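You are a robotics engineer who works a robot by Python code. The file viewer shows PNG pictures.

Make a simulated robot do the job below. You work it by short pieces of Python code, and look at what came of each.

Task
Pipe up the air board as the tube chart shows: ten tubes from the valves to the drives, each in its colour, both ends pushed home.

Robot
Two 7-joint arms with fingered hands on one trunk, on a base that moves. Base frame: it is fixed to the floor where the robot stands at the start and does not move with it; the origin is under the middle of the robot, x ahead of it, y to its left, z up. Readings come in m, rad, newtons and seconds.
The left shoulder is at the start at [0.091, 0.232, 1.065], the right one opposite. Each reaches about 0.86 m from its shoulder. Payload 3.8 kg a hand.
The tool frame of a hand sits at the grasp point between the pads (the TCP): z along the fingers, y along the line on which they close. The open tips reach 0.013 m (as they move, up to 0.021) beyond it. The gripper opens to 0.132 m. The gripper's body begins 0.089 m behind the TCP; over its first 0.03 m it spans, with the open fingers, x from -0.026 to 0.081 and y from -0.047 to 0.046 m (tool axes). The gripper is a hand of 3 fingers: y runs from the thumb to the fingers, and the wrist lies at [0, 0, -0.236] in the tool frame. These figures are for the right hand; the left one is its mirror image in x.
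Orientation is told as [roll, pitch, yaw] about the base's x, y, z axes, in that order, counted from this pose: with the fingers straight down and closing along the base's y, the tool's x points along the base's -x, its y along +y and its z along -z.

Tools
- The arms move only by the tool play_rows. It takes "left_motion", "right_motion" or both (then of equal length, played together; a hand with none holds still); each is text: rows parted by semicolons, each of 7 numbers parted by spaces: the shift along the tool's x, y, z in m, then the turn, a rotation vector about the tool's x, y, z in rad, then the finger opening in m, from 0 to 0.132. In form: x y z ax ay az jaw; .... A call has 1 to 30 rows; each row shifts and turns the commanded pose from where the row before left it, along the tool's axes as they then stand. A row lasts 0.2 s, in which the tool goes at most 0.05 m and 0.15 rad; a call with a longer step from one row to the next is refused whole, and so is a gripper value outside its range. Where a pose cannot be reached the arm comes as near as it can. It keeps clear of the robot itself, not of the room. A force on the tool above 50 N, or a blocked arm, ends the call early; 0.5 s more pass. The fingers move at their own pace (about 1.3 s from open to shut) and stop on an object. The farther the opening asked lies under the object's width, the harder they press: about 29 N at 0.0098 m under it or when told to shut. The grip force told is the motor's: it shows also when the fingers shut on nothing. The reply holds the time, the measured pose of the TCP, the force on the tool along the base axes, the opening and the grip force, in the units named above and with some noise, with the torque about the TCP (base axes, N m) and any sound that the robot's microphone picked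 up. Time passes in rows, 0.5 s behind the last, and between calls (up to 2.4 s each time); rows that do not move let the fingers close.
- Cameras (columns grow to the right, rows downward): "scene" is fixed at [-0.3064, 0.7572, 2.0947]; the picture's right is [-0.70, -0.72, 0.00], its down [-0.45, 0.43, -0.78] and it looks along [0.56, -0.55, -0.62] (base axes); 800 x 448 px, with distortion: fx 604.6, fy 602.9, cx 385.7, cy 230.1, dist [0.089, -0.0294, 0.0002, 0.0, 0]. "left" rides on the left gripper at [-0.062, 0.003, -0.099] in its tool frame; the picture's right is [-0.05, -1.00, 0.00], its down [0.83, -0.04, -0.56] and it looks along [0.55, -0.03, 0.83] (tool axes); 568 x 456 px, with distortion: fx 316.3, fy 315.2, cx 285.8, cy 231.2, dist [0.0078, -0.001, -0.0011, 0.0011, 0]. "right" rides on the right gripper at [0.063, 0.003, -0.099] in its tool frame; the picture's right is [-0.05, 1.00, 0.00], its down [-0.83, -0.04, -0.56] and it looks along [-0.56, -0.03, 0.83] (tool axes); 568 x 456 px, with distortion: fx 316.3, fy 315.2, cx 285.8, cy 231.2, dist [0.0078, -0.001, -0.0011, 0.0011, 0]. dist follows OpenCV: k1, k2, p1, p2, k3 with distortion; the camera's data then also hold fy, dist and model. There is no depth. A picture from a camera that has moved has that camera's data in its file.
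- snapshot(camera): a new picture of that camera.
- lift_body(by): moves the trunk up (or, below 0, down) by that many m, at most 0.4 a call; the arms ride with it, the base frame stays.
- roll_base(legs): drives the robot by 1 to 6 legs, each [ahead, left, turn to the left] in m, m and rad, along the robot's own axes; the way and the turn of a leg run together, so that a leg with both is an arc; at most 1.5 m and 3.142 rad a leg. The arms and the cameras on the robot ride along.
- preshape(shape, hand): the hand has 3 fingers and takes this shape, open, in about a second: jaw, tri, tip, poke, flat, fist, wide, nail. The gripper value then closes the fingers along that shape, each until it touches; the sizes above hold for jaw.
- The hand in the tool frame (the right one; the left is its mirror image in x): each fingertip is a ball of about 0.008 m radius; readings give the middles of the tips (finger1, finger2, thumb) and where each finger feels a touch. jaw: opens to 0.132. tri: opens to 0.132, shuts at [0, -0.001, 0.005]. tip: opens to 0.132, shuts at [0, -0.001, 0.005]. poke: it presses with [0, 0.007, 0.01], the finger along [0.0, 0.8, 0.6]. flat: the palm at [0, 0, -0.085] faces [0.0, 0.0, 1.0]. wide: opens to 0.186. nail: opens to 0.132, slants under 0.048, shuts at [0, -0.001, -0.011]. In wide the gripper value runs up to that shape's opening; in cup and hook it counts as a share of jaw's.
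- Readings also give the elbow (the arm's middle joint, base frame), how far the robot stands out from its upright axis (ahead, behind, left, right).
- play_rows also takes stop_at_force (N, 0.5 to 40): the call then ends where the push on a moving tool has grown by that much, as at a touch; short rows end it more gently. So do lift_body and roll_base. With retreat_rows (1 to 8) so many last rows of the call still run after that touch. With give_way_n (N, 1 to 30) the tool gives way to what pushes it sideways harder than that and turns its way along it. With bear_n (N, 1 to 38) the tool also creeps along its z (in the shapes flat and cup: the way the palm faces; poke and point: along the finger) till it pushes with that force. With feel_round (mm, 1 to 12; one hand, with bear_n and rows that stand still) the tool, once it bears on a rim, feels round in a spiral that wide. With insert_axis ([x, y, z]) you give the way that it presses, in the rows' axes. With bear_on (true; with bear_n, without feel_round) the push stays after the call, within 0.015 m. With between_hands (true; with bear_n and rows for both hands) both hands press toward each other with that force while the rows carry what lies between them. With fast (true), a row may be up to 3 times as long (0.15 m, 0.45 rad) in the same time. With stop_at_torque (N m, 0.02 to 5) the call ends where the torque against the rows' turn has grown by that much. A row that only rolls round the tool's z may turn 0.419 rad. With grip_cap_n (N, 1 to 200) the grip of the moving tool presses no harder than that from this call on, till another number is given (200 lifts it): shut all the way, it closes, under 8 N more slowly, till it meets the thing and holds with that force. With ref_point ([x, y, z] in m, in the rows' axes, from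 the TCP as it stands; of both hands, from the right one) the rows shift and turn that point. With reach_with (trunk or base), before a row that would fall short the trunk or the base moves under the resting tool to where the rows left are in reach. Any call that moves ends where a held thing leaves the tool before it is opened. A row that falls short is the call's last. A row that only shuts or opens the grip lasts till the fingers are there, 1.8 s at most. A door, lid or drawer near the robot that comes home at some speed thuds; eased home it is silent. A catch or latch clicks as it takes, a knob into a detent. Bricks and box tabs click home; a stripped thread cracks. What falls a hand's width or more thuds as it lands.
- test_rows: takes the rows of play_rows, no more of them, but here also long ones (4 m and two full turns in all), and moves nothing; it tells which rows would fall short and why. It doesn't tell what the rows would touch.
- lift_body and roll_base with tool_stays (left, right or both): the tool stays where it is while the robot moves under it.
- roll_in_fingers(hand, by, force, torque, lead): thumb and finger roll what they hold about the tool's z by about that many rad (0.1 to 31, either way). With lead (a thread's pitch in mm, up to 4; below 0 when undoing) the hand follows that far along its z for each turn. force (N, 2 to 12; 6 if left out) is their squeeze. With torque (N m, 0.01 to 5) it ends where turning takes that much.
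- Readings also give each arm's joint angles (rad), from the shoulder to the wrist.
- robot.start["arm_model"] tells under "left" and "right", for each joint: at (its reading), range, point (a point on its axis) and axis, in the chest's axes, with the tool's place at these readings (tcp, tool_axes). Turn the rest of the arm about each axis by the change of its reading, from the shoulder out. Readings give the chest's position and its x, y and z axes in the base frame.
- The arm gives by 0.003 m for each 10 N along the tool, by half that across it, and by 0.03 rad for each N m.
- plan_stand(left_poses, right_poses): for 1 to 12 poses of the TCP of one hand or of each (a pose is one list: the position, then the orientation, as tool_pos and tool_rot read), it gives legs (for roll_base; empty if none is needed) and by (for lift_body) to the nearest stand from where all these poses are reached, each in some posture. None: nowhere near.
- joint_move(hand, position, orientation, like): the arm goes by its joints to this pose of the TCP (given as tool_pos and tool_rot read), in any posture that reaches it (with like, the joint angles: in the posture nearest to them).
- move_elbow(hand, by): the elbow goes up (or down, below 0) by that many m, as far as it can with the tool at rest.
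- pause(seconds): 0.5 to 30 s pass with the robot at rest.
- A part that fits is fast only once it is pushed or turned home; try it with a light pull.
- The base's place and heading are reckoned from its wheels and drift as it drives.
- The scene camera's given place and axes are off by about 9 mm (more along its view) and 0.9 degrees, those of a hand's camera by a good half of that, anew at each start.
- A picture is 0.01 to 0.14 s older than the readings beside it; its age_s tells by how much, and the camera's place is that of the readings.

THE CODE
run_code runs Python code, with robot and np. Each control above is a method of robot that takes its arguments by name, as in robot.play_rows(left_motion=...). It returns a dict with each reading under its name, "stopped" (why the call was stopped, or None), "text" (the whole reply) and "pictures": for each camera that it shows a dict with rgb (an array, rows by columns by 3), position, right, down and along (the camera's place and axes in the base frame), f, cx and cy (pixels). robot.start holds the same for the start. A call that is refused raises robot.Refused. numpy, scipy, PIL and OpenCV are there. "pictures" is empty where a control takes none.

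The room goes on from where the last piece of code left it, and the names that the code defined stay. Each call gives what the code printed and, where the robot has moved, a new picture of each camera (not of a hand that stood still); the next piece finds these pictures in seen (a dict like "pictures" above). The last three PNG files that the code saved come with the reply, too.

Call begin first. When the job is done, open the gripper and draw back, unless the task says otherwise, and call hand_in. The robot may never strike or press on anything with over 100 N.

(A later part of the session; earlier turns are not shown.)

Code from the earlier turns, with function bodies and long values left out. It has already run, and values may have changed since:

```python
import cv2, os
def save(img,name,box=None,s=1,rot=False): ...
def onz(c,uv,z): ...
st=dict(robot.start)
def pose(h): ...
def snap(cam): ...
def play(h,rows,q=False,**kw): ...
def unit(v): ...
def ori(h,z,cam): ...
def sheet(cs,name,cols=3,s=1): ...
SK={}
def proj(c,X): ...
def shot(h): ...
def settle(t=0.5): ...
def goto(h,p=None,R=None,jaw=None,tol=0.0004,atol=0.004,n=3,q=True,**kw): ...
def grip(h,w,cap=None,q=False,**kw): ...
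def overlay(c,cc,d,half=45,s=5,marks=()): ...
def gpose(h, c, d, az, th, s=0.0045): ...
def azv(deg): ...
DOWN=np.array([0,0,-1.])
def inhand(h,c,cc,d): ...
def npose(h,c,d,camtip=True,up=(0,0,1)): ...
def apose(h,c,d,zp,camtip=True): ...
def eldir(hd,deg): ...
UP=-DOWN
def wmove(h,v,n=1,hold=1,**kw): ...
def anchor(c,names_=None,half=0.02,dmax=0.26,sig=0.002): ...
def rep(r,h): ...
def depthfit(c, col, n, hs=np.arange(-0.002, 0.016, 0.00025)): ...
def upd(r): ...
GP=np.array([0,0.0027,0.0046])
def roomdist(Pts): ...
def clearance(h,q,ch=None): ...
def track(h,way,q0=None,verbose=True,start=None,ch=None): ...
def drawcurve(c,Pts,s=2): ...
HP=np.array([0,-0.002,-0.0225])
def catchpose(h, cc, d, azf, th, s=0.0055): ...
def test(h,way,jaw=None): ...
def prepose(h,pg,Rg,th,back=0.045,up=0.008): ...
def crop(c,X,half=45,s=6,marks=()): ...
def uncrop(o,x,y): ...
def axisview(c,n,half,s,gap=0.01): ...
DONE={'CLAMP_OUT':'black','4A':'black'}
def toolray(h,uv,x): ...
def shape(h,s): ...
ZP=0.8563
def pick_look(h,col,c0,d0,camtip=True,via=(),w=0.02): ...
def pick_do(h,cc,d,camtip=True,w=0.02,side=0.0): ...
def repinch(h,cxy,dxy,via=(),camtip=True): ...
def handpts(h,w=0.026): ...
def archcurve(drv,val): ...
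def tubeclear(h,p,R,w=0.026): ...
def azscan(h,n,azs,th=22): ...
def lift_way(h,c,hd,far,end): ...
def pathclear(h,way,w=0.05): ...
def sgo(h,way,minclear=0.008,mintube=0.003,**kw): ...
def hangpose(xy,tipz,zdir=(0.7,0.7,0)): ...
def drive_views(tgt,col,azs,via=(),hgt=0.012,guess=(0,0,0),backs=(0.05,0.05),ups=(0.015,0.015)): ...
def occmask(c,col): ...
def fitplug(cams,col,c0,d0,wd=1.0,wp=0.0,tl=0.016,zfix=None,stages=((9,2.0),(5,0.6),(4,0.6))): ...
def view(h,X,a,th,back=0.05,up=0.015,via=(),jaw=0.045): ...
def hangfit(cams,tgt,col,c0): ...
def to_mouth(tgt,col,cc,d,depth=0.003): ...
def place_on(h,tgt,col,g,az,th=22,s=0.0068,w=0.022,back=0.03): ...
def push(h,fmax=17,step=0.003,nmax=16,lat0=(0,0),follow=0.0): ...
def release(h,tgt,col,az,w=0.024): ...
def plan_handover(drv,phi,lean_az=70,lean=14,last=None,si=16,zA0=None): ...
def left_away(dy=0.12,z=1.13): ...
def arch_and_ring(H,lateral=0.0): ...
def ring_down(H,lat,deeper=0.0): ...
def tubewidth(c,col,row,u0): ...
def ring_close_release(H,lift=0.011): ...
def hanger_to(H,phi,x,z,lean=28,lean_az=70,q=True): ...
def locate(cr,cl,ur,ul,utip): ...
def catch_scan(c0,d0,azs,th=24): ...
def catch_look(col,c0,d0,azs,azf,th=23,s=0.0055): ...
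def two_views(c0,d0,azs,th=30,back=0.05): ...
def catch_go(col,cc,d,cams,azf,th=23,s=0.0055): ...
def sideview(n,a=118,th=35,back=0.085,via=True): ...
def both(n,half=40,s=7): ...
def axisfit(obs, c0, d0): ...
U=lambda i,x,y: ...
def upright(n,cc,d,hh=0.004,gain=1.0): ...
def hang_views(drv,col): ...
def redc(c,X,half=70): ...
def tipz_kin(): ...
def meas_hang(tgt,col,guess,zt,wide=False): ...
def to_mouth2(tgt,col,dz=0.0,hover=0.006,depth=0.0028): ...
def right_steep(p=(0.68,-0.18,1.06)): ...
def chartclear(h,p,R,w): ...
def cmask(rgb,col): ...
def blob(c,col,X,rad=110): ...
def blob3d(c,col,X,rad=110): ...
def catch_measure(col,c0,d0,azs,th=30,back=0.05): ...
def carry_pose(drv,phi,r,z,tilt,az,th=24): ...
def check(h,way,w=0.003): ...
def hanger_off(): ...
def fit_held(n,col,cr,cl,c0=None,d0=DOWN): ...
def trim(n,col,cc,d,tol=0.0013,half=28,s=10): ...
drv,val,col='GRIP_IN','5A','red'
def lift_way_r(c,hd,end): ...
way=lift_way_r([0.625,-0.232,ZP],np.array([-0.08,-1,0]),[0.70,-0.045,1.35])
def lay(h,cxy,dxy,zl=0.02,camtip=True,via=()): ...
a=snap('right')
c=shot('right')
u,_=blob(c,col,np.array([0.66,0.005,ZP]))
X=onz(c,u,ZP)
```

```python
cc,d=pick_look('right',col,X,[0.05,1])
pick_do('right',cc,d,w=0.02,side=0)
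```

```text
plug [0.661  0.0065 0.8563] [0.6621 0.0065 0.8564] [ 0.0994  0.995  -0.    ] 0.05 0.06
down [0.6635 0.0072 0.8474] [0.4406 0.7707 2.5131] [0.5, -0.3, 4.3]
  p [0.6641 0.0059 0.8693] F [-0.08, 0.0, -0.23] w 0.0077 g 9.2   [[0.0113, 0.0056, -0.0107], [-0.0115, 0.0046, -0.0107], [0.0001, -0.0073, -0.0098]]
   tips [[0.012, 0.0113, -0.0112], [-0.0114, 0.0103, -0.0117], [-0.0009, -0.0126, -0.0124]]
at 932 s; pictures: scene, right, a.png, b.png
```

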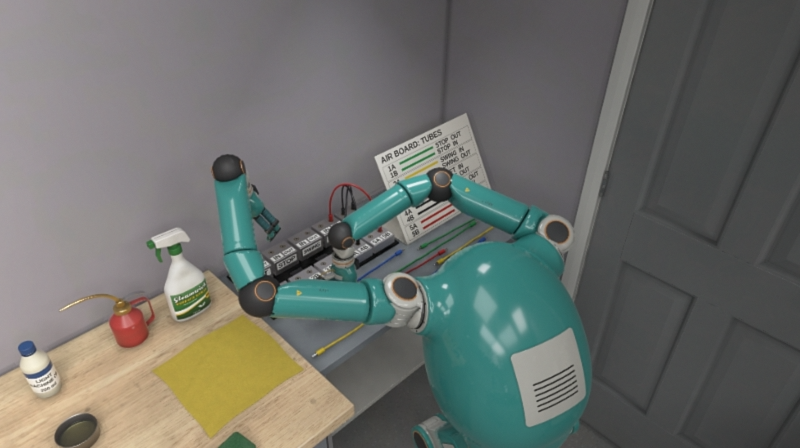

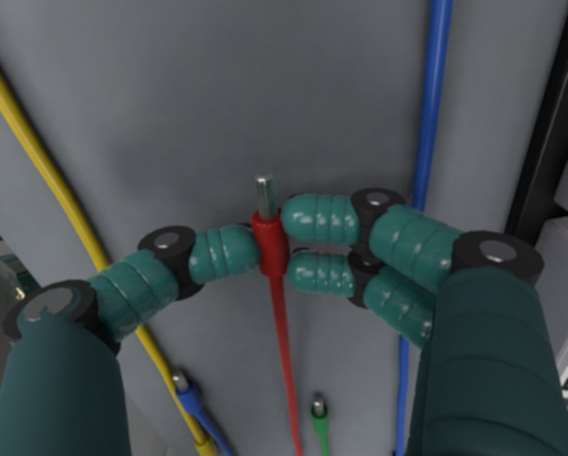

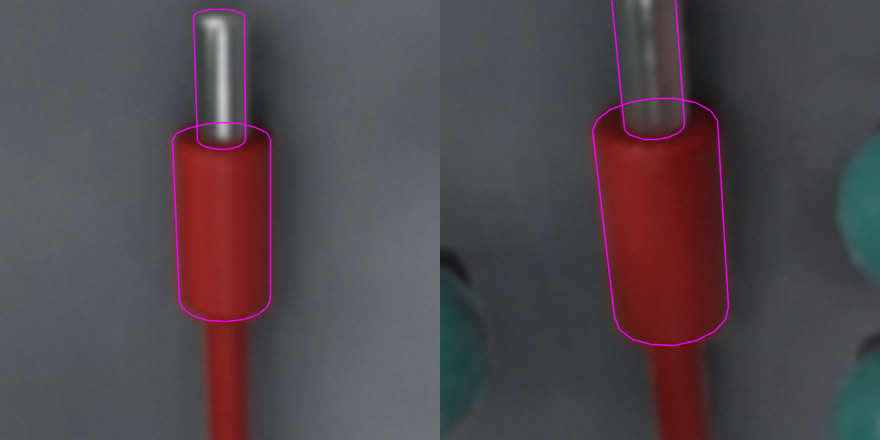

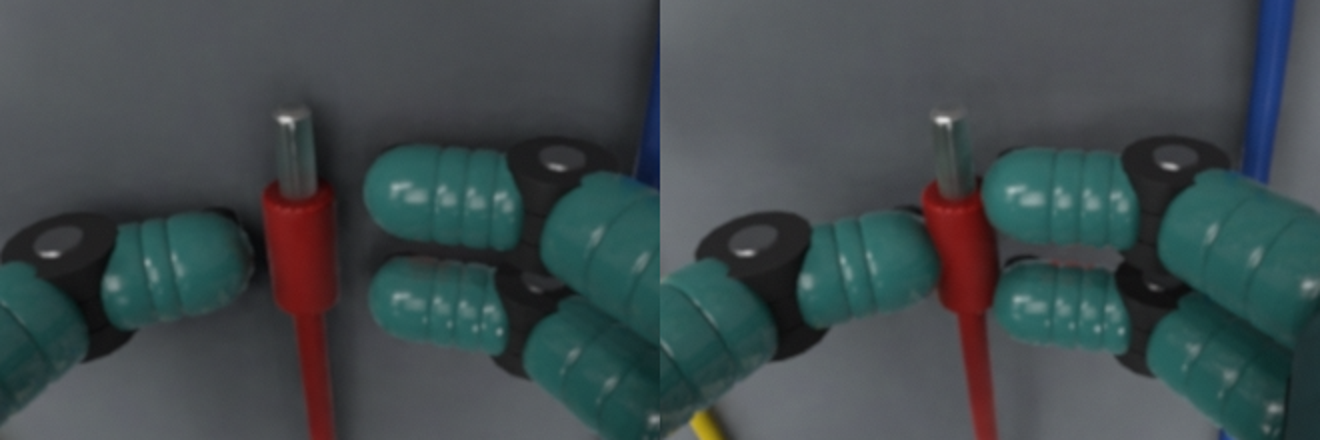

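```python
def carry_to(drv,c,hd,end=(0.68,-0.12,1.35),yv=None):
    r=sgo('right',lift_way('right',c,hd,None,list(end)),dp=0.02,da=0.1);settle(0.5);rep(r,'right')
    S_=SK[drv];yv=max(S_[1]+0.09,-0.03) if yv is None else yv
    way=[hangpose([0.72,yv-0.02],0.95),hangpose([0.80,yv],0.95),hangpose([0.90,yv-0.02],0.95),hangpose(S_[:2]+[0,0.03],0.94),hangpose(S_[:2],S_[2]+0.013)]
    r=sgo('right',way,dp=0.02,da=0.08);settle(1);rep(r,'right')
def hang_view(drv):
    c0=SK[drv]+[0,0,0.038];shape('left','jaw')
    return view('left',c0,82,18,0.04,0.01,via=[(np.array([0.90,SK[drv][1]+0.17,1.06]),ori('left',[0.1,-0.4,-1],[0,1,0]))])
carry_to(drv,cc,d)
c=hang_view(drv)
g,t=to_mouth2(drv,col,depth=0.002);print(tipz_kin()-SK[drv][2])
```

```text
p [ 0.6874 -0.1126  1.3491] F [0.1, 0.0, 0.2] w 0.0071 g 9.1   [[0.0106, 0.0051, -0.01], [-0.0104, 0.0049, -0.0101], [-0.0006, -0.0072, -0.0098]]
  p [ 0.9524 -0.1191  1.3156] F [-0.4, -0.7, 0.0] w 0.0072 g 8.6   [[0.011, 0.0039, -0.01], [-0.0109, 0.0049, -0.0101], [0.0001, -0.0074, -0.0106]]
3 rings dl=[-0.1  0.1 -0.3] mm res 0.33 px
 hover tip [ 9.8  2.5 13.9] 0.08
 hover tip [2.8 2.5 7. ] 0.08
 hover tip [-1.3  0.8  5.4] 0.07
 down: tip if on top [0.6 1.6 0.1] gap if in mouth 13.3 [-0.1099  0.0097 -0.9939]
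-0.0031318807204878674
at 954 s; pictures: scene, right, left, a.png
```

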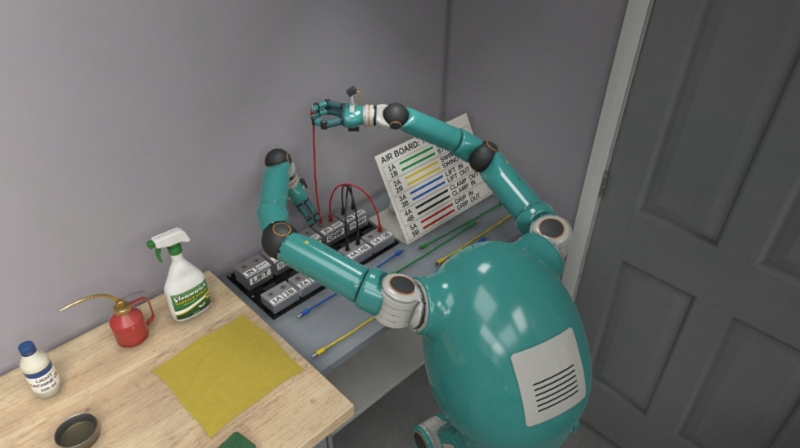

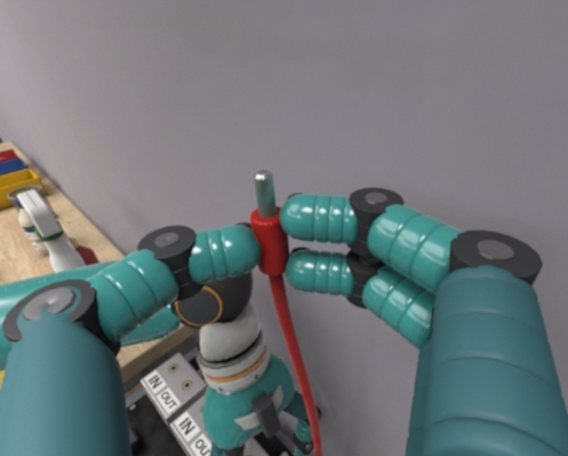

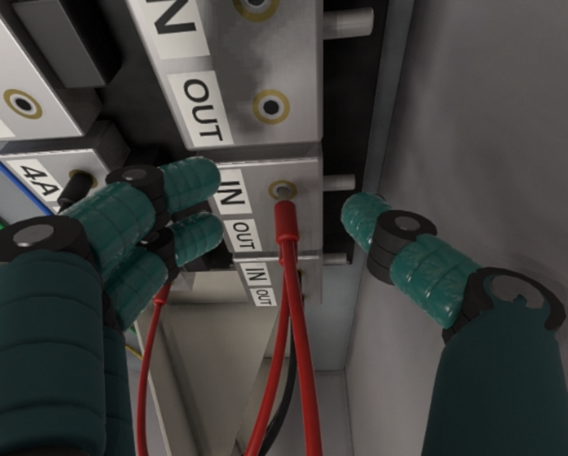

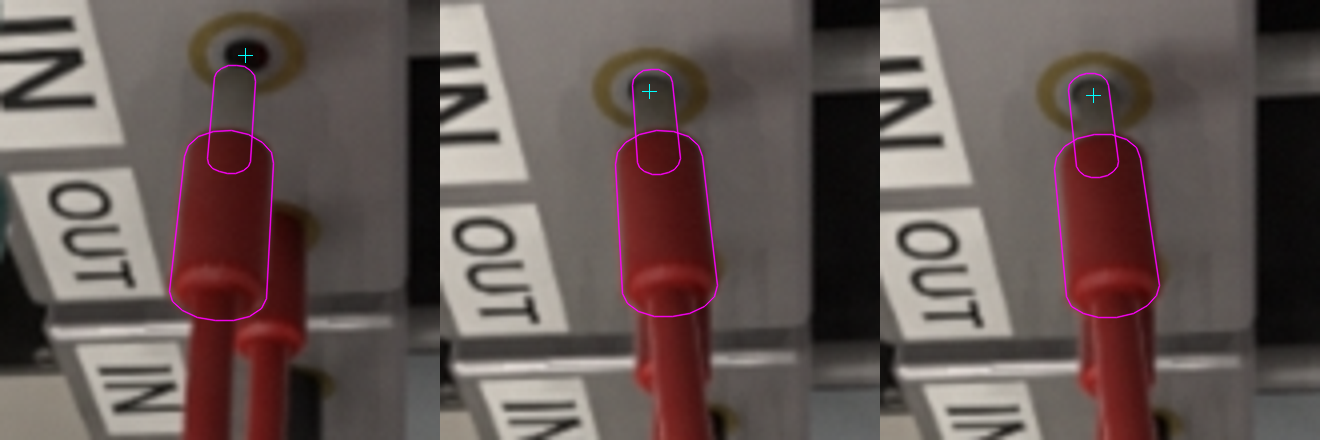

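```python
def straighten(drv,col,want=-0.0014):
    for i in range(3):
        dz=want-(tipz_kin()-SK[drv][2])
        if abs(dz)<0.0006: break
        wmove('right',[0,0,dz],1,2);settle()
    c=anchor(shot('left'));g,c2,d2=depthfit(c,col,drv);print(' gap %.1f'%g,d2,'kin %.4f'%(tipz_kin()-SK[drv][2]),inhand('left',c,c2,d2))
    save(overlay(c,c2,d2,55,5,[SK[drv]]),'a.png');return g,d2
im,g=place_on('left',drv,col,13.4,88,s=0.0072);g,d2=straighten(drv,col)
```

```text
hand error [ 2.6  0.6 -1.5] gap 11.0 [-0.0825  0.0177 -0.9964] 1 rings dl=[ 1.  -0.2  0.2] mm res 0.02 px
 gap 13.6 [ 0.005   0.0011 -1.    ] kin -0.0002 (array([-0.0013,  0.0052,  0.01  ]), array([-0.373 , -0.0087,  0.9278]))
at 965 s; pictures: scene, right, left, a.png
```

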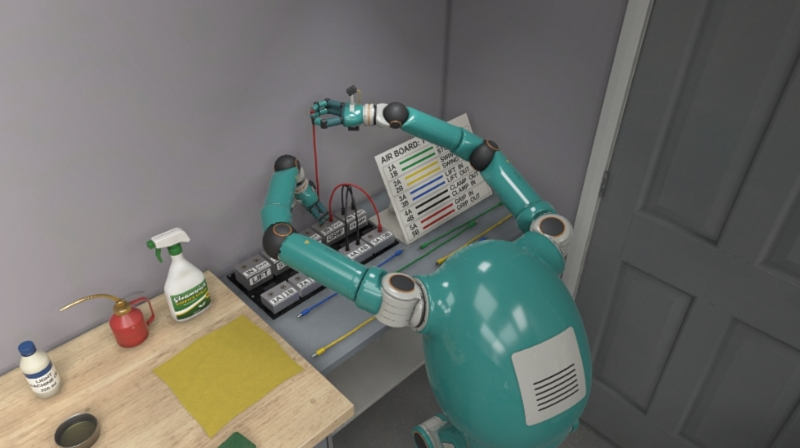

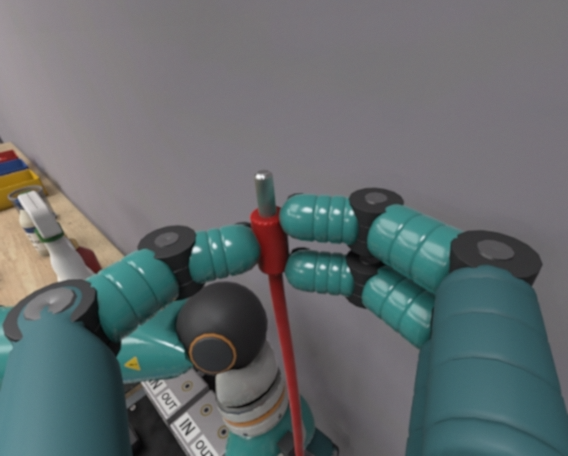

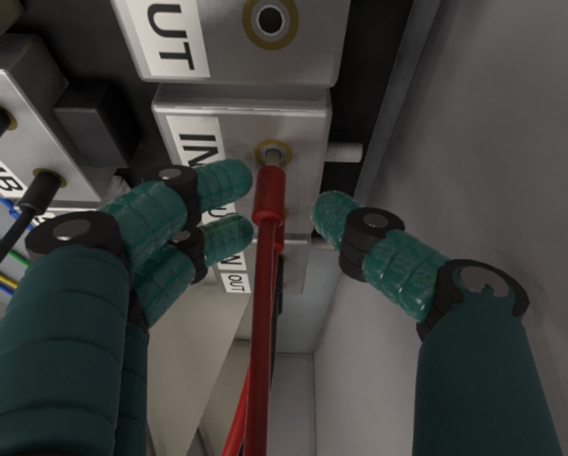

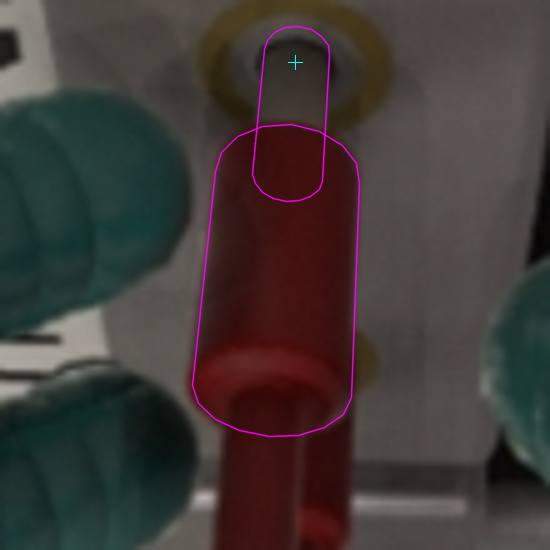

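```python
def nudge(h,tgt,col,s=0.0072,n=2,tol=0.0016):
    for i in range(n+1):
        c=anchor(shot(h));g,c2,d2=depthfit(c,col,tgt);q,dd=inhand(h,c,c2-d2*s,d2);e=q-GP;print(' off',np.round(e*1000,1),'gap %.1f'%g)
        if np.linalg.norm(e)<tol or i==n: break
        p,R=pose(h);wmove(h,R@e*0.9,1,2);settle()
    return g,d2
def seat_drive(drv,col):
    r=grip('left',0.002,cap=10,q=True);rep(r,'left');a=snap('left')
    sn=push('left',follow=0.016)
    if sn:
        im,g=release('left',drv,col,88);save(im,'b.png');DONE[drv]=col
    else: save(np.hstack([a['rgb'],snap('left')['rgb']]),'b.png')
    return sn
g,d2=nudge('left',drv,col)
if 12<g<14.5 and d2[2]<-0.995: sn=seat_drive(drv,col)
```

```text
off [ 1.7  2.5 -1. ] gap 13.4
 off [-0.5  0.4 -0.5] gap 13.4
  p [ 0.9484 -0.1271  0.9455] F [-0.17, 0.17, 0.14] w 0.0040 g 8.2   [[-0.0063, 0.0081, 0.0112], [0.0064, 0.0072, 0.0044], [0.0, -0.0018, 0.004]]
 push -1:2N, -3:3N, -6:4N, -6:7N, -9:9N, -10:13N, -12:12N snap, -13:15N, -15:17N | side [0.8 1.5] w 4.5
 final gap 0.9 [-0.0086 -0.0683 -0.9976] 1 rings dl=[ 0.4 -0.1  0.1] mm res 0.01 px
at 979 s; pictures: scene, right, left, b.png
```

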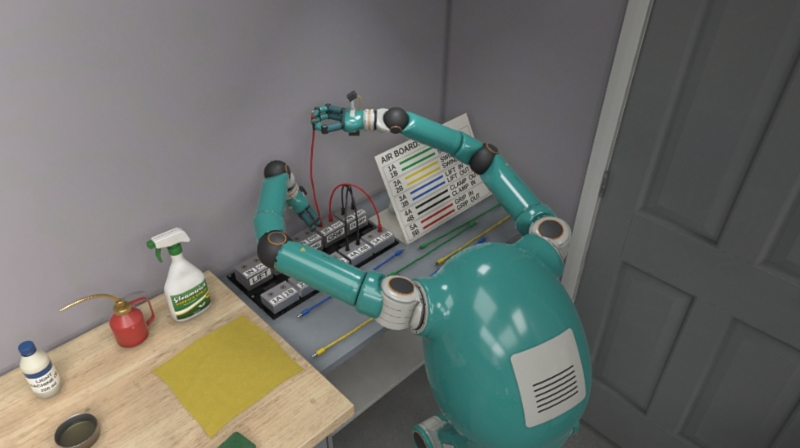

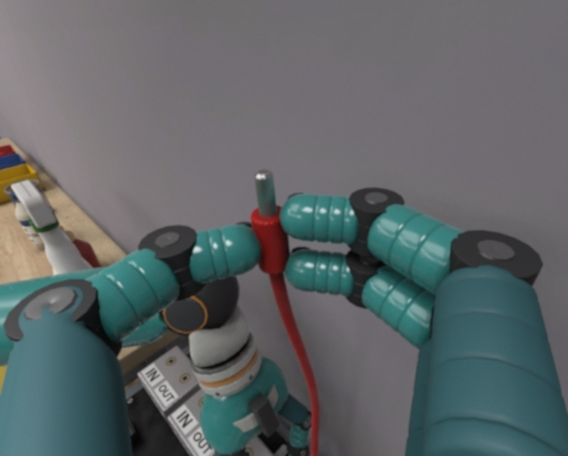

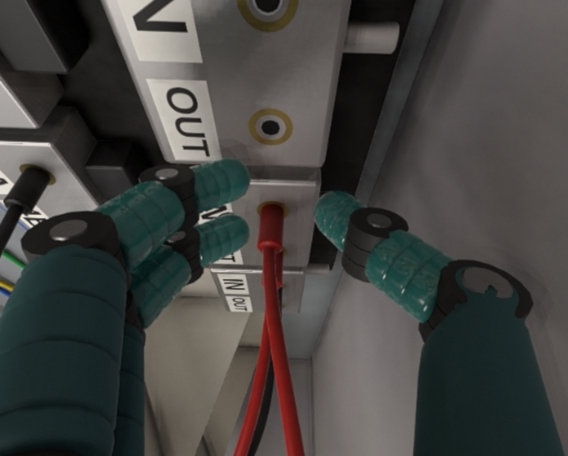

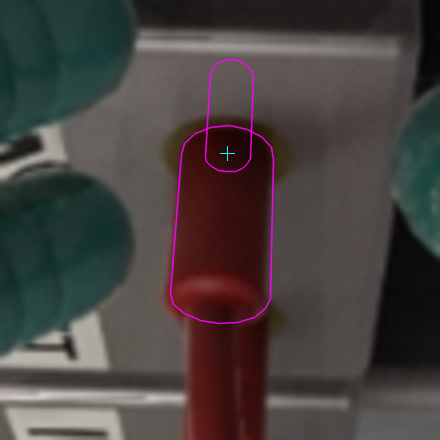

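```python
left_away(0.2)
def scan_handover(drv,phis):
    for phi in phis:
        H=plan_handover(drv,phi,lean=18);track('right',H['wayA']);print(phi,test('right',H['wayA'],0.0)[:100],pathclear('right',H['wayA'],0.007),tubeclear('left',H['pr'],H['Rh'],0.045))
scan_handover(drv,(136,144,152))
```

```text
track right margin 0.67 err 0.0000 clear 0.098 cam-shelf [ 2.06  0.36 -1.37  1.84 -0.08 -0.88  0.89] [ 0.64 -0.44  1.05]
136 every row is in reach (np.float64(0.09307836203186978), '4A at z0.98 toolz -112') (np.float64(0.05211247728658331), '4A at z1.03 toolz 4')
track right margin 0.55 err 0.0000 clear 0.098 cam-shelf [ 1.98  0.47 -1.31  1.94 -0.06 -0.7   0.8 ] [ 0.63 -0.48  1.03]
144 every row is in reach (np.float64(0.0836998879234549), '4A at z0.98 toolz -112') (np.float64(0.04392274870872456), '4A at z1.03 toolz 4')
track right margin 0.49 err 0.0000 clear 0.086 upper-shelf [ 1.87  0.57 -1.21  1.99  0.07 -0.49  0.61] [ 0.62 -0.52  1.  ]
152 every row is in reach (np.float64(0.07147778410699233), '4A at z0.97 toolz -56') (np.float64(0.036410457784924764), '4A at z1.04 toolz 4')
at 982 s; pictures: scene, left
```

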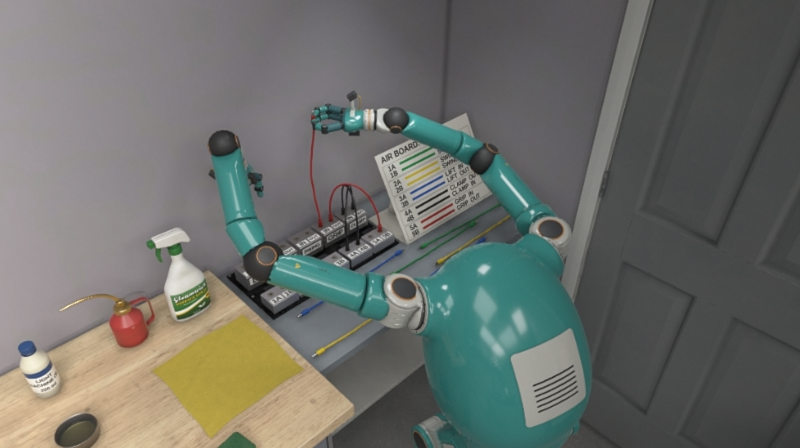

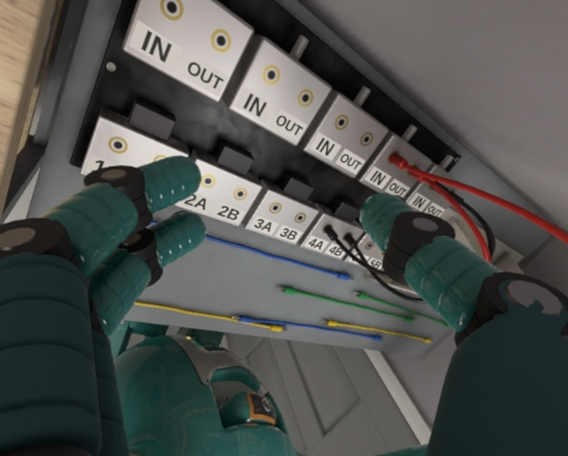

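```python
def tube_run(c,col,X,rng=70):
    u=proj(c,X)[0];m=cmask(c['rgb'],col);m=cv2.morphologyEx(m.astype(np.uint8),cv2.MORPH_CLOSE,np.ones((3,7),np.uint8));y=int(u[1]);row=m[y-3:y+4].mean(0)>0.5
    xs=np.arange(len(row));row&=np.abs(xs-u[0])<rng;n,lab=cv2.connectedComponents(row[None].astype(np.uint8));runs=[(int((lab[0]==i).sum()),xs[lab[0]==i].mean()) for i in range(1,n)]
    w,x=max(runs);dep=(X-c['position'])@np.array(c['along']);return (u[0]-x)*dep/316,w,runs,6e-3*316/dep
H=plan_handover(drv,150,lean=18)
c=arch_and_ring(H);lat,w,runs,wexp=tube_run(c,col,H['W'][H['si']]);print(lat,w,runs,wexp)
if abs(lat)<0.02 and abs(w-wexp)<3:
    c=ring_down(H,lat,0.002);print(tube_run(c,col,H['pr2']+H['Rh']@[0,0,-0.035]))
```

```text
p [ 0.7645 -0.0104  1.0294] F [-0.7, 0.6, 0.3] w 0.0069 g 8.6   [[0.0108, 0.0053, -0.0096], [-0.0111, 0.0047, -0.009], [0.0008, -0.0074, -0.0104]]
0.008105478148796875 11 [(11, np.float64(271.0))] 12.48978580847967
(np.float64(0.0012663778451536282), 21, [(21, np.float64(277.0))], np.float64(20.93938277896839))
at 996 s; pictures: scene, right, left, a.png
```

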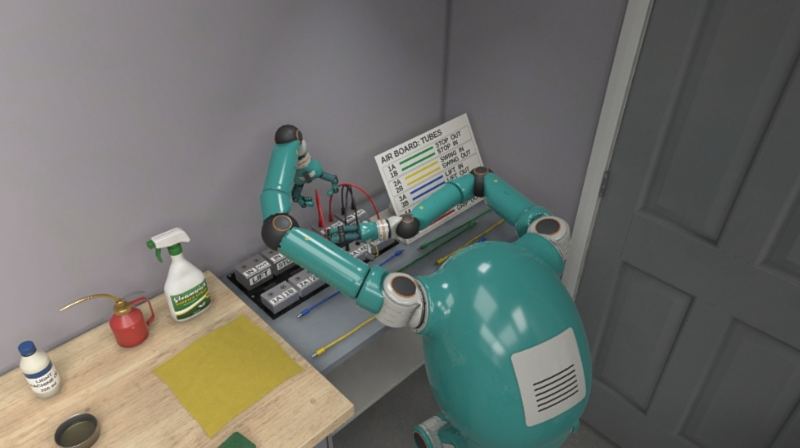

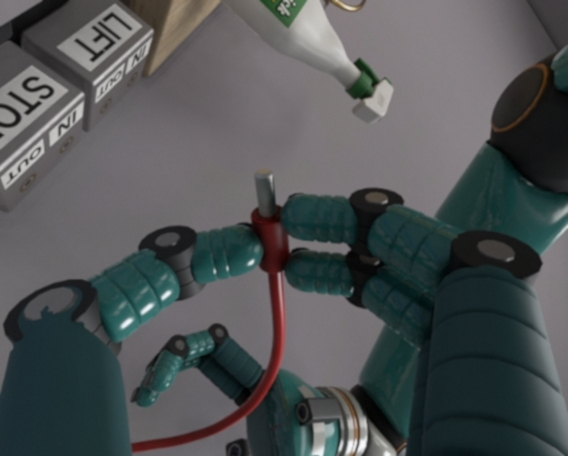

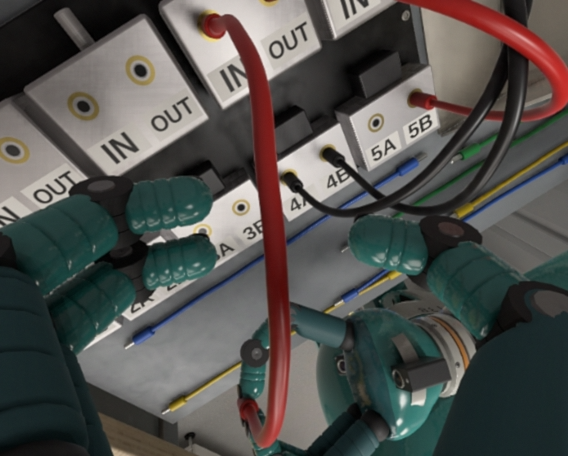

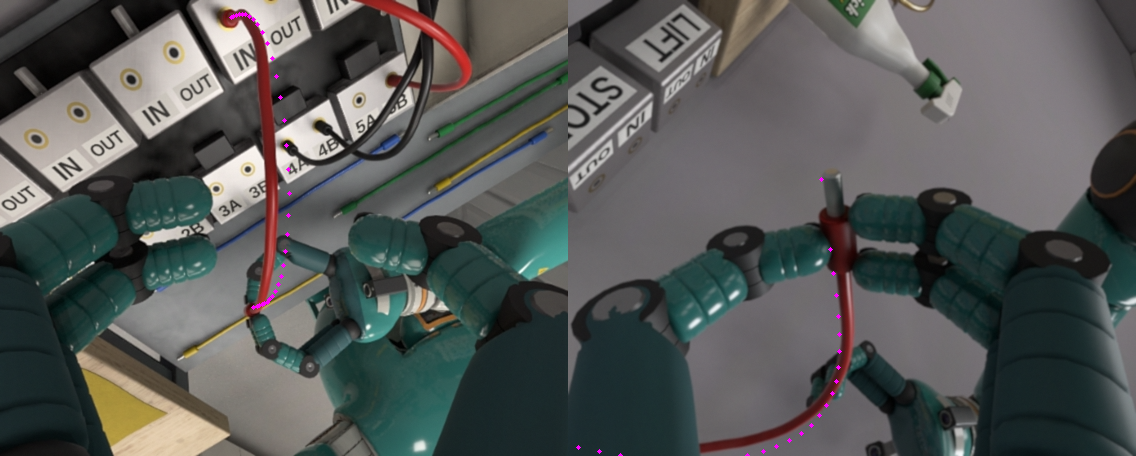

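```python
ring_close_release(H)
a=shot('left');b=shot('right');sheet([a,b],'a.png',2)
for phi,z in((172,0.146),(180,0.15),(186,0.155),(192,0.16)):
    u=azv(phi);Rh=ori('left',-azv(70)*np.tan(np.radians(28))+DOWN,-u);p=H['O']+u*0.09+[0,0,z]-Rh@HP;print(phi,z,tubeclear('left',p,Rh,0.0),test('left',[(p,Rh)],0)[:100])
azscan('right',val,(130,145,160,175,190,205,220))
```

```text
ring w 0.0004 None
172 0.146 (np.float64(0.03115316715635782), '4A at z1.03 toolz 4') every row is in reach
180 0.15 (np.float64(0.02552403999442671), '4A at z1.03 toolz 4') every row is in reach
186 0.155 (np.float64(0.023510966614096327), '4B at z1.05 toolz 4') every row is in reach
192 0.16 (np.float64(0.018900406882930477), '4B at z1.05 toolz 4') every row is in reach
   5A 130 -9 mm 4B at z0.97 toolz -68 | -12 mm 4B at z0.99 toolz -68
   5A 145 -6 mm 4B at z0.95 toolz -47 | -12 mm 4B at z0.96 toolz -47
   5A 160 4 mm 4B at z0.96 toolz -47 | -1 mm 4B at z0.98 toolz -47
   5A 175 4 mm 4B at z0.96 toolz -47 | -2 mm 4B at z0.98 toolz -47
   5A 190 -6 mm 5B at z0.95 toolz -38 | -8 mm 5B at z0.95 toolz -24
   5A 205 -12 mm 5B at z0.95 toolz -38 | -8 mm 5B at z0.96 toolz -31
   5A 220 -8 mm 5B at z0.98 toolz -68 | -5 mm 5B at z0.99 toolz -68
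at 1006 s; pictures: scene, right, left, a.png
```

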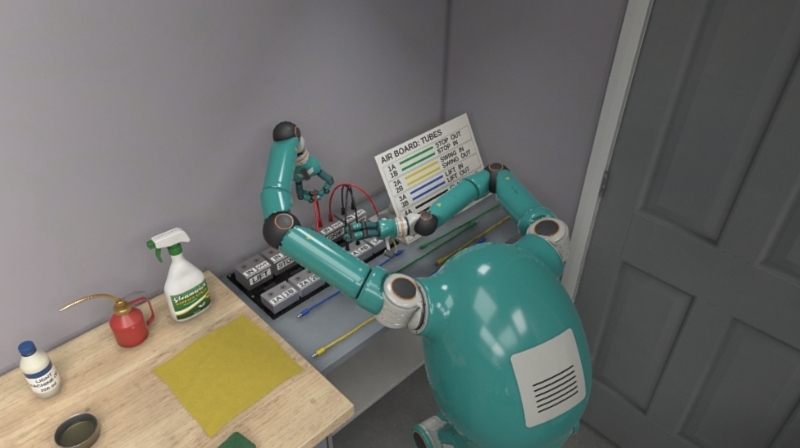

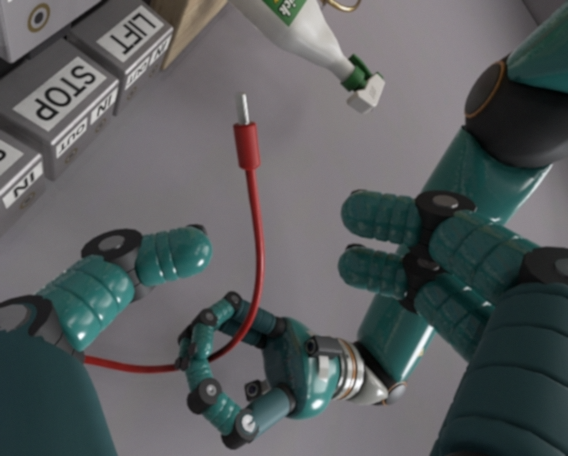

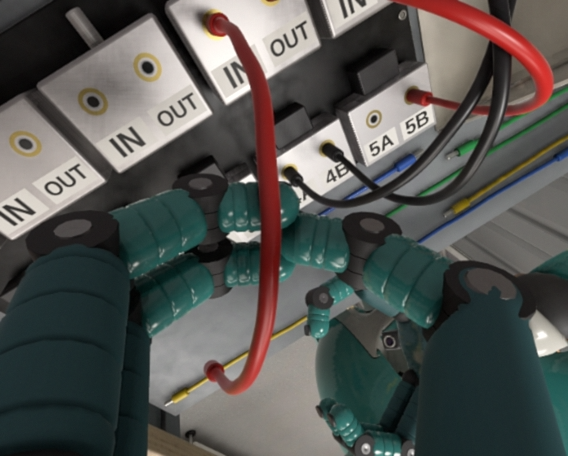

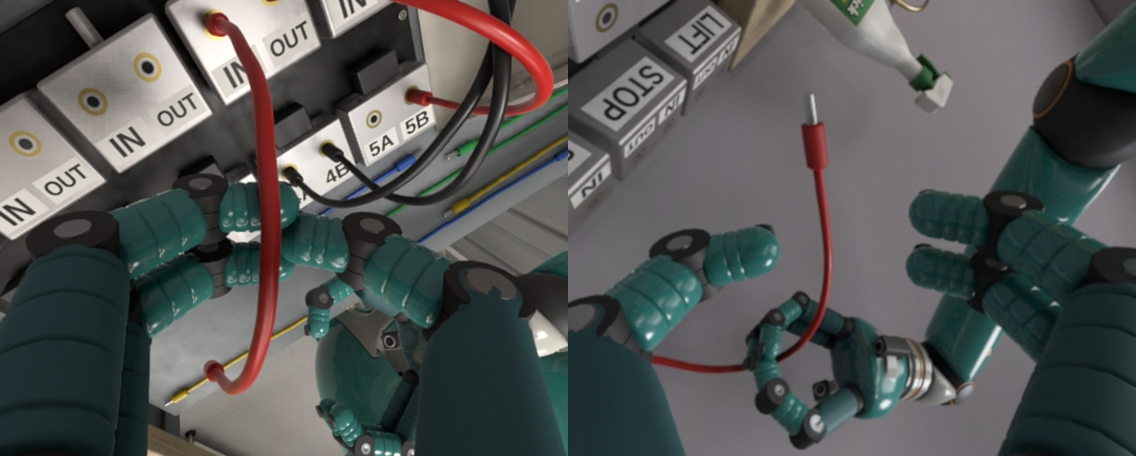

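```python
right_steep((0.66,-0.2,1.06))
hanger_to(H,186,0.09,0.152)
cr=shot('right');cl=shot('left');sheet([cr,cl],'a.png',2)
def guess_hang(H,phi):
    hp=pose('left')[0]+pose('left')[1]@HP;u=azv(phi-8);return hp+u*0.14+[0,0,-0.077],unit(u*0.72+DOWN*0.69)
c0,d0=guess_hang(H,186);print(c0,d0,proj(cr,c0),proj(cl,c0),blob3d(cr,col,c0,70),blob3d(cl,col,c0,70))
```

```text
hanger clear (np.float64(0.02206108805463051), '4A at z1.04 toolz 4')
[ 0.7175 -0.1328  1.0048] [-0.7215  0.0252 -0.6919] [[343.8486 191.0902]] [[210.1551 304.4295]] (array([ 0.8195, -0.0158,  0.9024]), array([381.3913, 169.    ])) (array([ 0.7874, -0.1526,  1.0338]), array([255.7692, 268.2308]))
at 1016 s; pictures: scene, right, left, a.png
```

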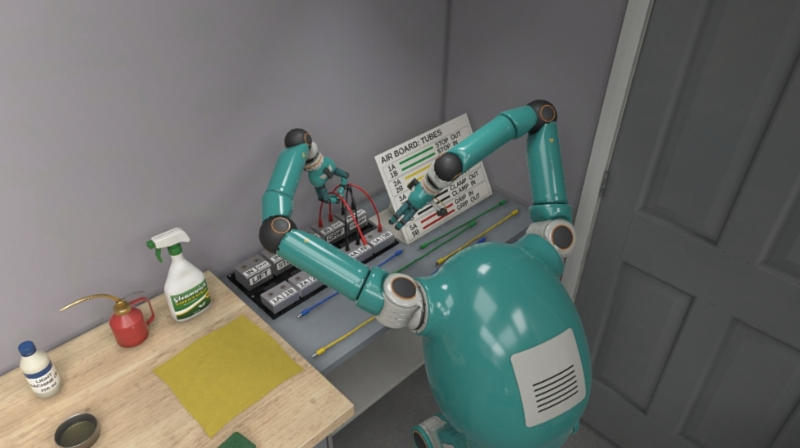

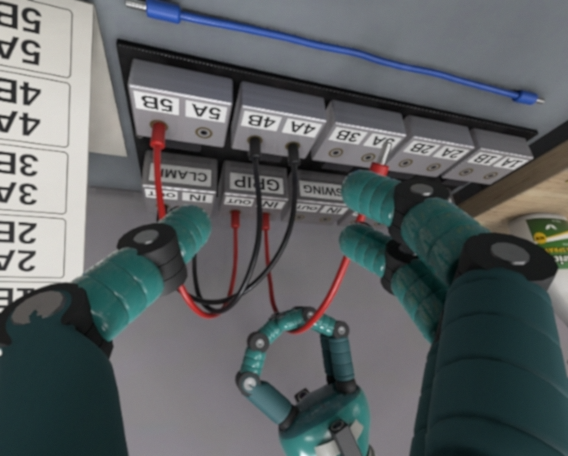

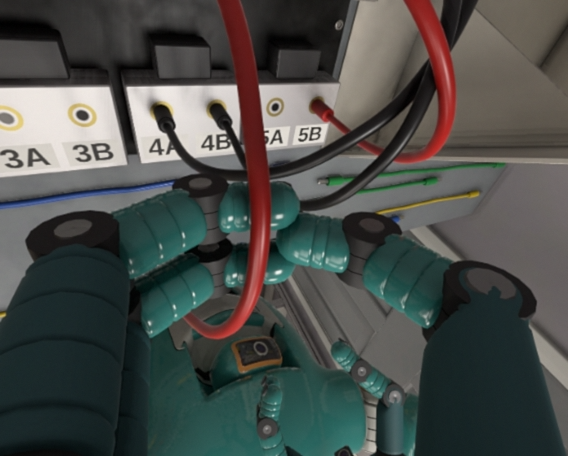

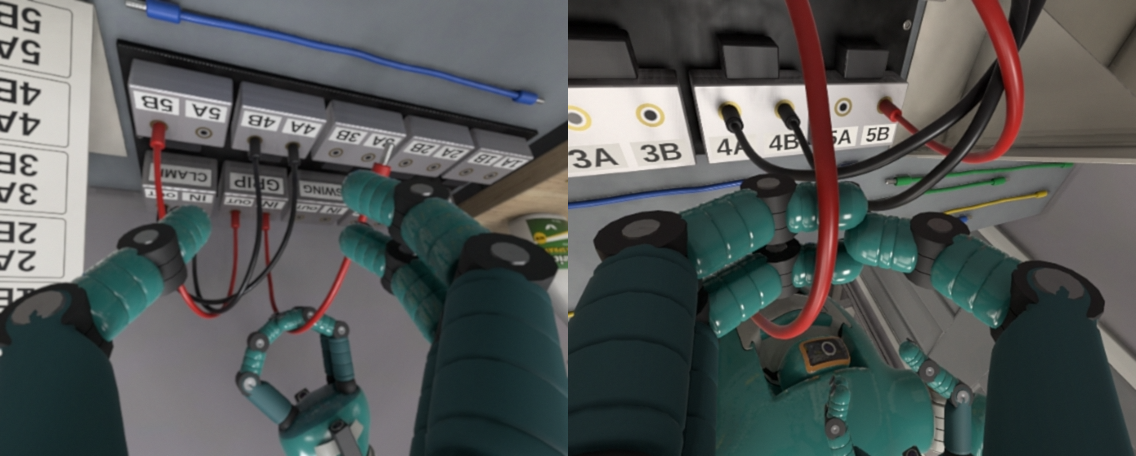

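```python
c0,d0=locate(cr,cl,(376,180),(176,305),(388,143))
d0=unit(d0+unit([-0.7,0.1,-0.69]))
cams,cc,d,e=catch_measure(col,c0,d0,(225,178))
if e<0.2: q=catch_go(col,cc,d,cams,186,27,0.007)
```

```text
[ 0.7137 -0.1088  0.995 ] [0.0007 0.0007] [-0.6528  0.1311 -0.7461] az 169
blob [ 0.7108 -0.1257  1.0041] [0.0002 0.0002] fit [ 0.7104 -0.1257  1.0036] [-0.721   0.0376 -0.6919] 0.11 ['0 rings dl=[0. 0. 0.] mm res 0.00 px', '0 rings dl=[0. 0. 0.] mm res 0.00 px']
in hand [-0.9  3.   4.9] [ 0.4024 -0.0245  0.9151] fit shift [ 0.7 -0.1 -2. ] 0.13 GP [0.     0.0027 0.0046]
at 1026 s; pictures: scene, right, b.png, a.png
```

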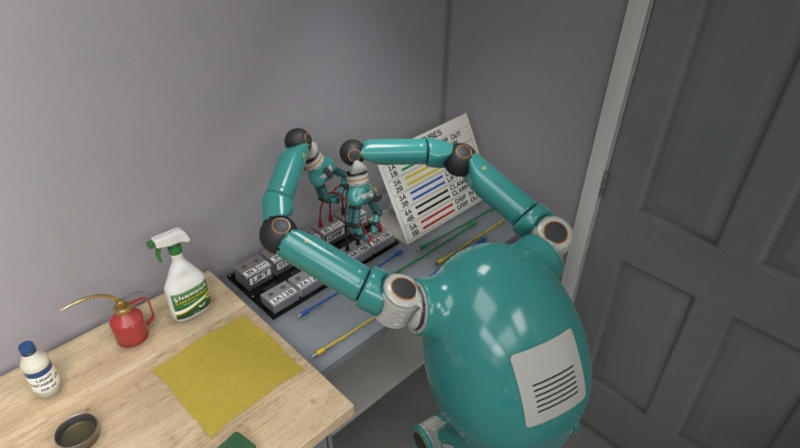

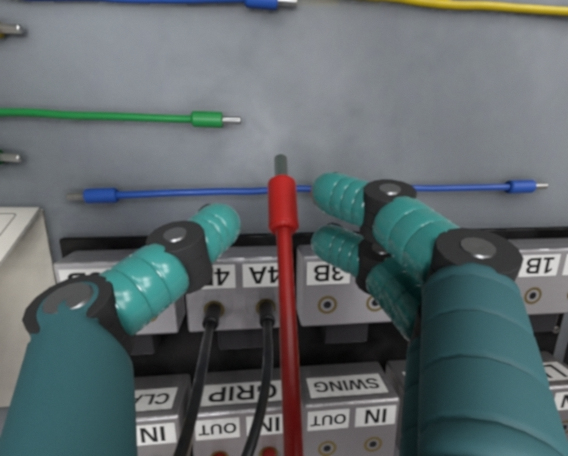

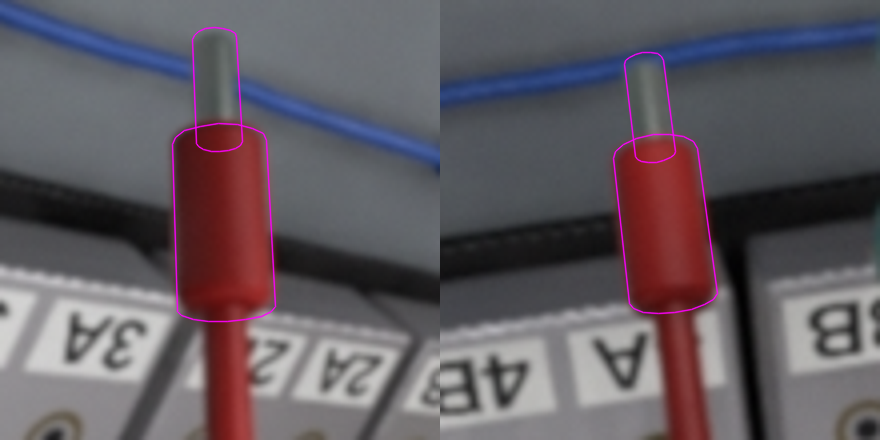

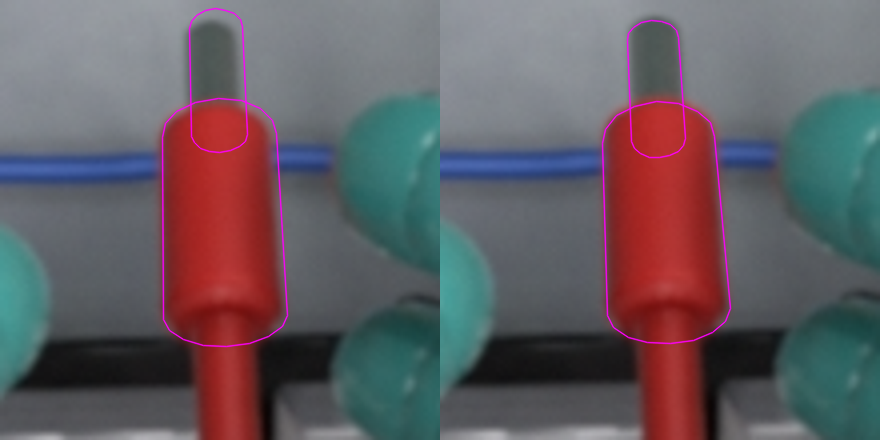

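```python
def catch_grip(col,cc,d,s=0.007,cap=9):
    for i in range(3):
        c=anchor(shot('right'),dmax=0.3);c2,d2,e=fitplug([c],col,cc,d,wp=0.5,wd=4);q,dd=inhand('right',c,c2-d2*s,d2);er=q-GP-[-0.0003,0,0.0003];print(' off',np.round(er*1000,1),'%.2f'%e)
        if (abs(er[0])<0.0008 and np.linalg.norm(er)<0.002) or i==2: break
        p,R=pose('right');goto('right',p+R@er,R,n=2)
    r=grip('right',0.0012,cap=cap,q=True);r=grip('right',0.0012,q=True);rep(r,'right');print(r['right_fingertips']);return r
r=catch_grip(col,cc,d)
```

```text
off [-1.4  0.3  1. ] 0.12
 off [ 0.8 -1.6  0.4] 0.12
  p [ 0.7184 -0.1284  1.0109] F [-0.01, -0.08, 0.17] w 0.0000 g 6.5   [[0.0068, 0.0048, 0.013], [-0.006, 0.0054, 0.0074], [-0.0008, -0.003, 0.0065]]
[[0.0125, 0.0068, 0.0036], [-0.0116, 0.0084, 0.0061], [0.0, -0.0093, 0.0037]]
at 1030 s; pictures: scene, right
```

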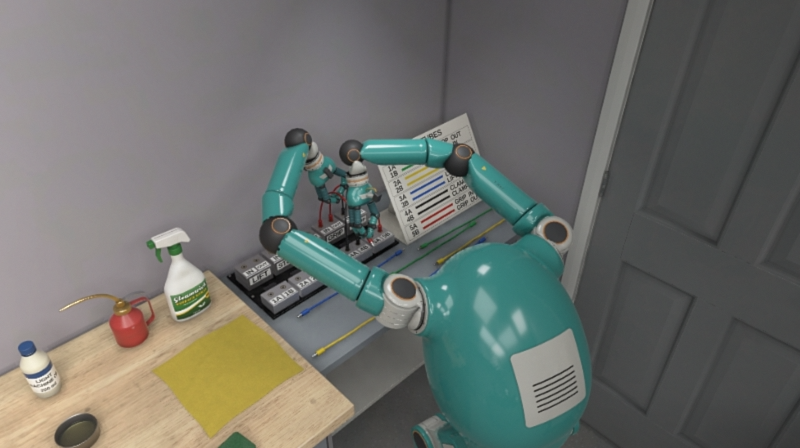

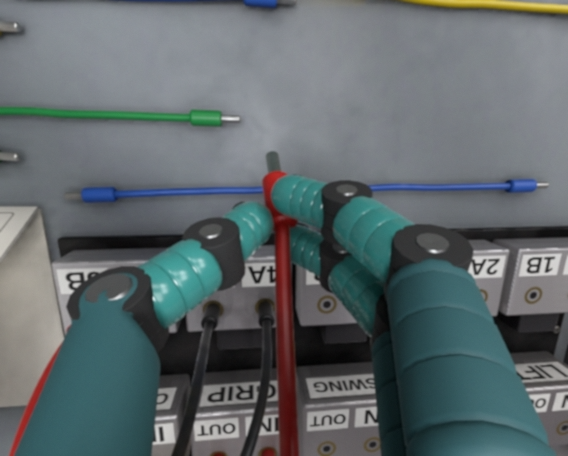

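```python
def catch_grip(col,cc,d,s=0.005,cap=9,w=0.002):
    for i in range(3):
        c=anchor(shot('right'),dmax=0.3);c2,d2,e=fitplug([c],col,cc,d,wp=0.5,wd=4);q,dd=inhand('right',c,c2-d2*s,d2);er=q-GP-[-0.0003,0,0.0];print(' off',np.round(er*1000,1),'%.2f'%e)
        if (abs(er[0])<0.0008 and abs(er[2])<0.001 and abs(er[1])<0.002) or i==2: break
        p,R=pose('right');goto('right',p+R@er,R,n=2)
    r=grip('right',w,cap=cap,q=True);r=grip('right',w,q=True);rep(r,'right');print(r['right_fingertips']);return r
grip('right',0.022,q=True);settle(0.8)
r=catch_grip(col,cc,d)
```

```text
off [ 1.5 -1.7  2.8] 0.12
 off [1.1 3.5 1.6] 0.11
 off [-2.  -1.   0.5] 0.10
  p [ 0.715  -0.1286  1.0095] F [0.14, -0.19, -0.1] w 0.0021 g 8.2   [[0.005, 0.0029, 0.0088], [-0.0085, 0.007, 0.004], [-0.0022, -0.0034, 0.0054]]
[[0.0114, 0.0043, 0.0041], [-0.0122, 0.0122, 0.0055], [0.0006, -0.0088, 0.0043]]
at 1039 s; pictures: scene, right
```

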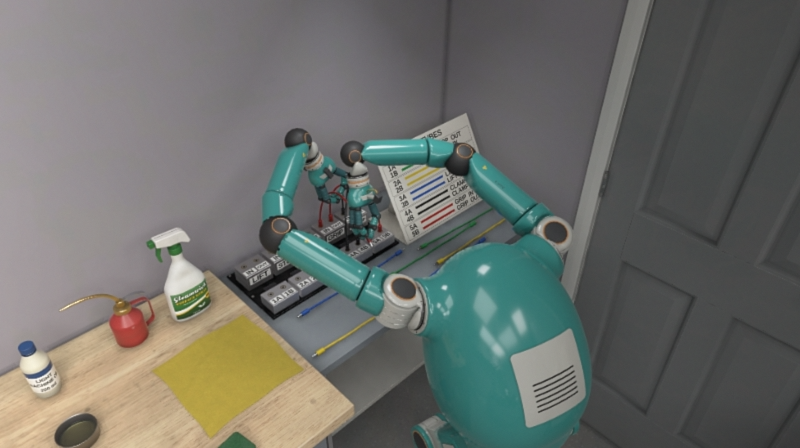

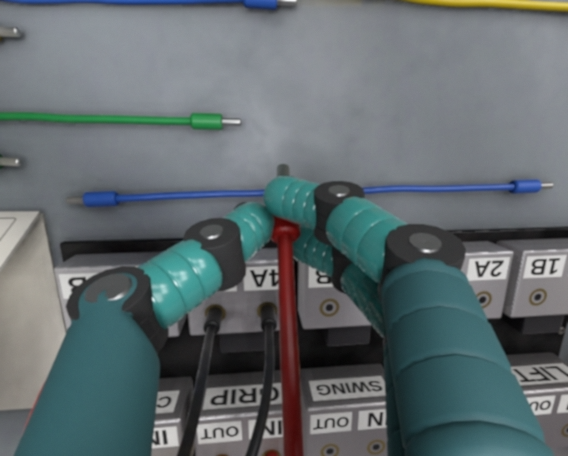

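```python
def catch_grip(col,cc,d,s=0.005,cap=9,w=0.002,n=7):
    for i in range(n):
        c=anchor(shot('right'),dmax=0.3);c2,d2,e=fitplug([c],col,cc,d,wp=0.3,wd=4);q,dd=inhand('right',c,c2-d2*s,d2);er=q-GP-[-0.0001,0,0.0];print(' off',np.round(er*1000,1),'%.2f'%e)
        if (abs(er[0])<0.0009 and -0.0015<er[2]<0.001 and abs(er[1])<0.0025) or i==n-1: break
        p,R=pose('right');wmove('right',R@er*0.8,1,2);settle()
    r=grip('right',w,cap=cap,q=True);r=grip('right',w,q=True);rep(r,'right');print(r['right_fingertips']);return r
grip('right',0.022,q=True);settle(0.8)
r=catch_grip(col,cc,d)
```

```text
off [-2.4 -1.2  0.6] 0.10
 off [-1.4  0.3 -2.7] 0.12
 off [0.4 0.6 1.5] 0.11
 off [ 0.2 -0.8  2.4] 0.10
 off [ 1.5  0.  -0. ] 0.11
 off [-0.   0.8 -0.2] 0.10
  p [ 0.7172 -0.1291  1.0074] F [0.45, -0.32, -0.17] w 0.0029 g 8.4   [[0.0055, 0.0044, 0.0103], [-0.0072, 0.0063, 0.0028], [-0.001, -0.0042, 0.0052]]
[[0.0121, 0.0059, 0.0045], [-0.0119, 0.0103, 0.0053], [-0.0004, -0.0104, 0.0038]]
at 1050 s; pictures: scene
```

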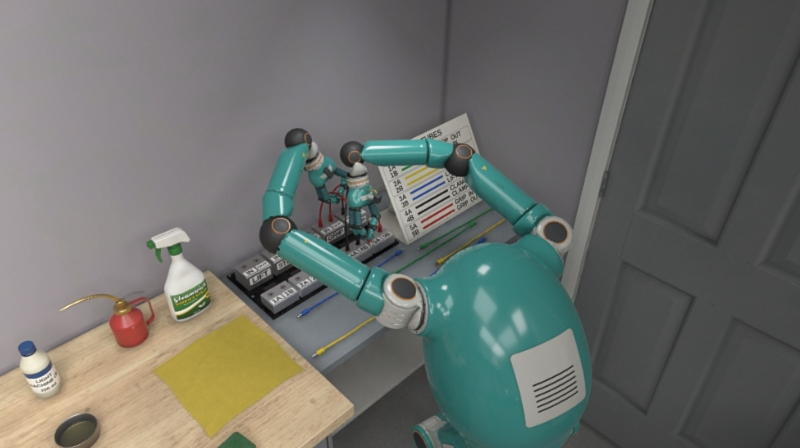

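```python
hanger_off();rep(st,'right')
pg,Rg=gpose('right',SK[val]+[0,0,0.038],DOWN,azv(168),np.radians(27),0.005)
way=[carry_pose(drv,190,0.225,1.035,38,182,27),carry_pose(drv,203,0.215,1.025,30,175,27),carry_pose(drv,210,0.195,0.985,15,170,27),(pg+[-0.012,0.0,0.012],Rg),(pg,Rg)]
check('right',way)
sheet([shot('right'),shot('left')],'a.png',2)
```

```text
p [ 0.7171 -0.1291  1.0074] F [-0.3, 0.21, -0.04] w 0.0028 g 6.1   [[0.0047, 0.0045, 0.0074], [-0.0069, 0.0061, 0.0041], [-0.0018, -0.0032, 0.0038]]
track right margin 0.11 err 0.0000 clear 0.070 hand-chart [ 2.4   0.6  -1.47  1.69  1.44 -1.46  0.02] [ 0.61 -0.49  1.17]
 chart (np.float64(0.0392),) tubes (np.float64(0.003180207414898369), '4B at z0.99 toolz -47') every row is in reach
at 1059 s; pictures: scene, left, a.png
```

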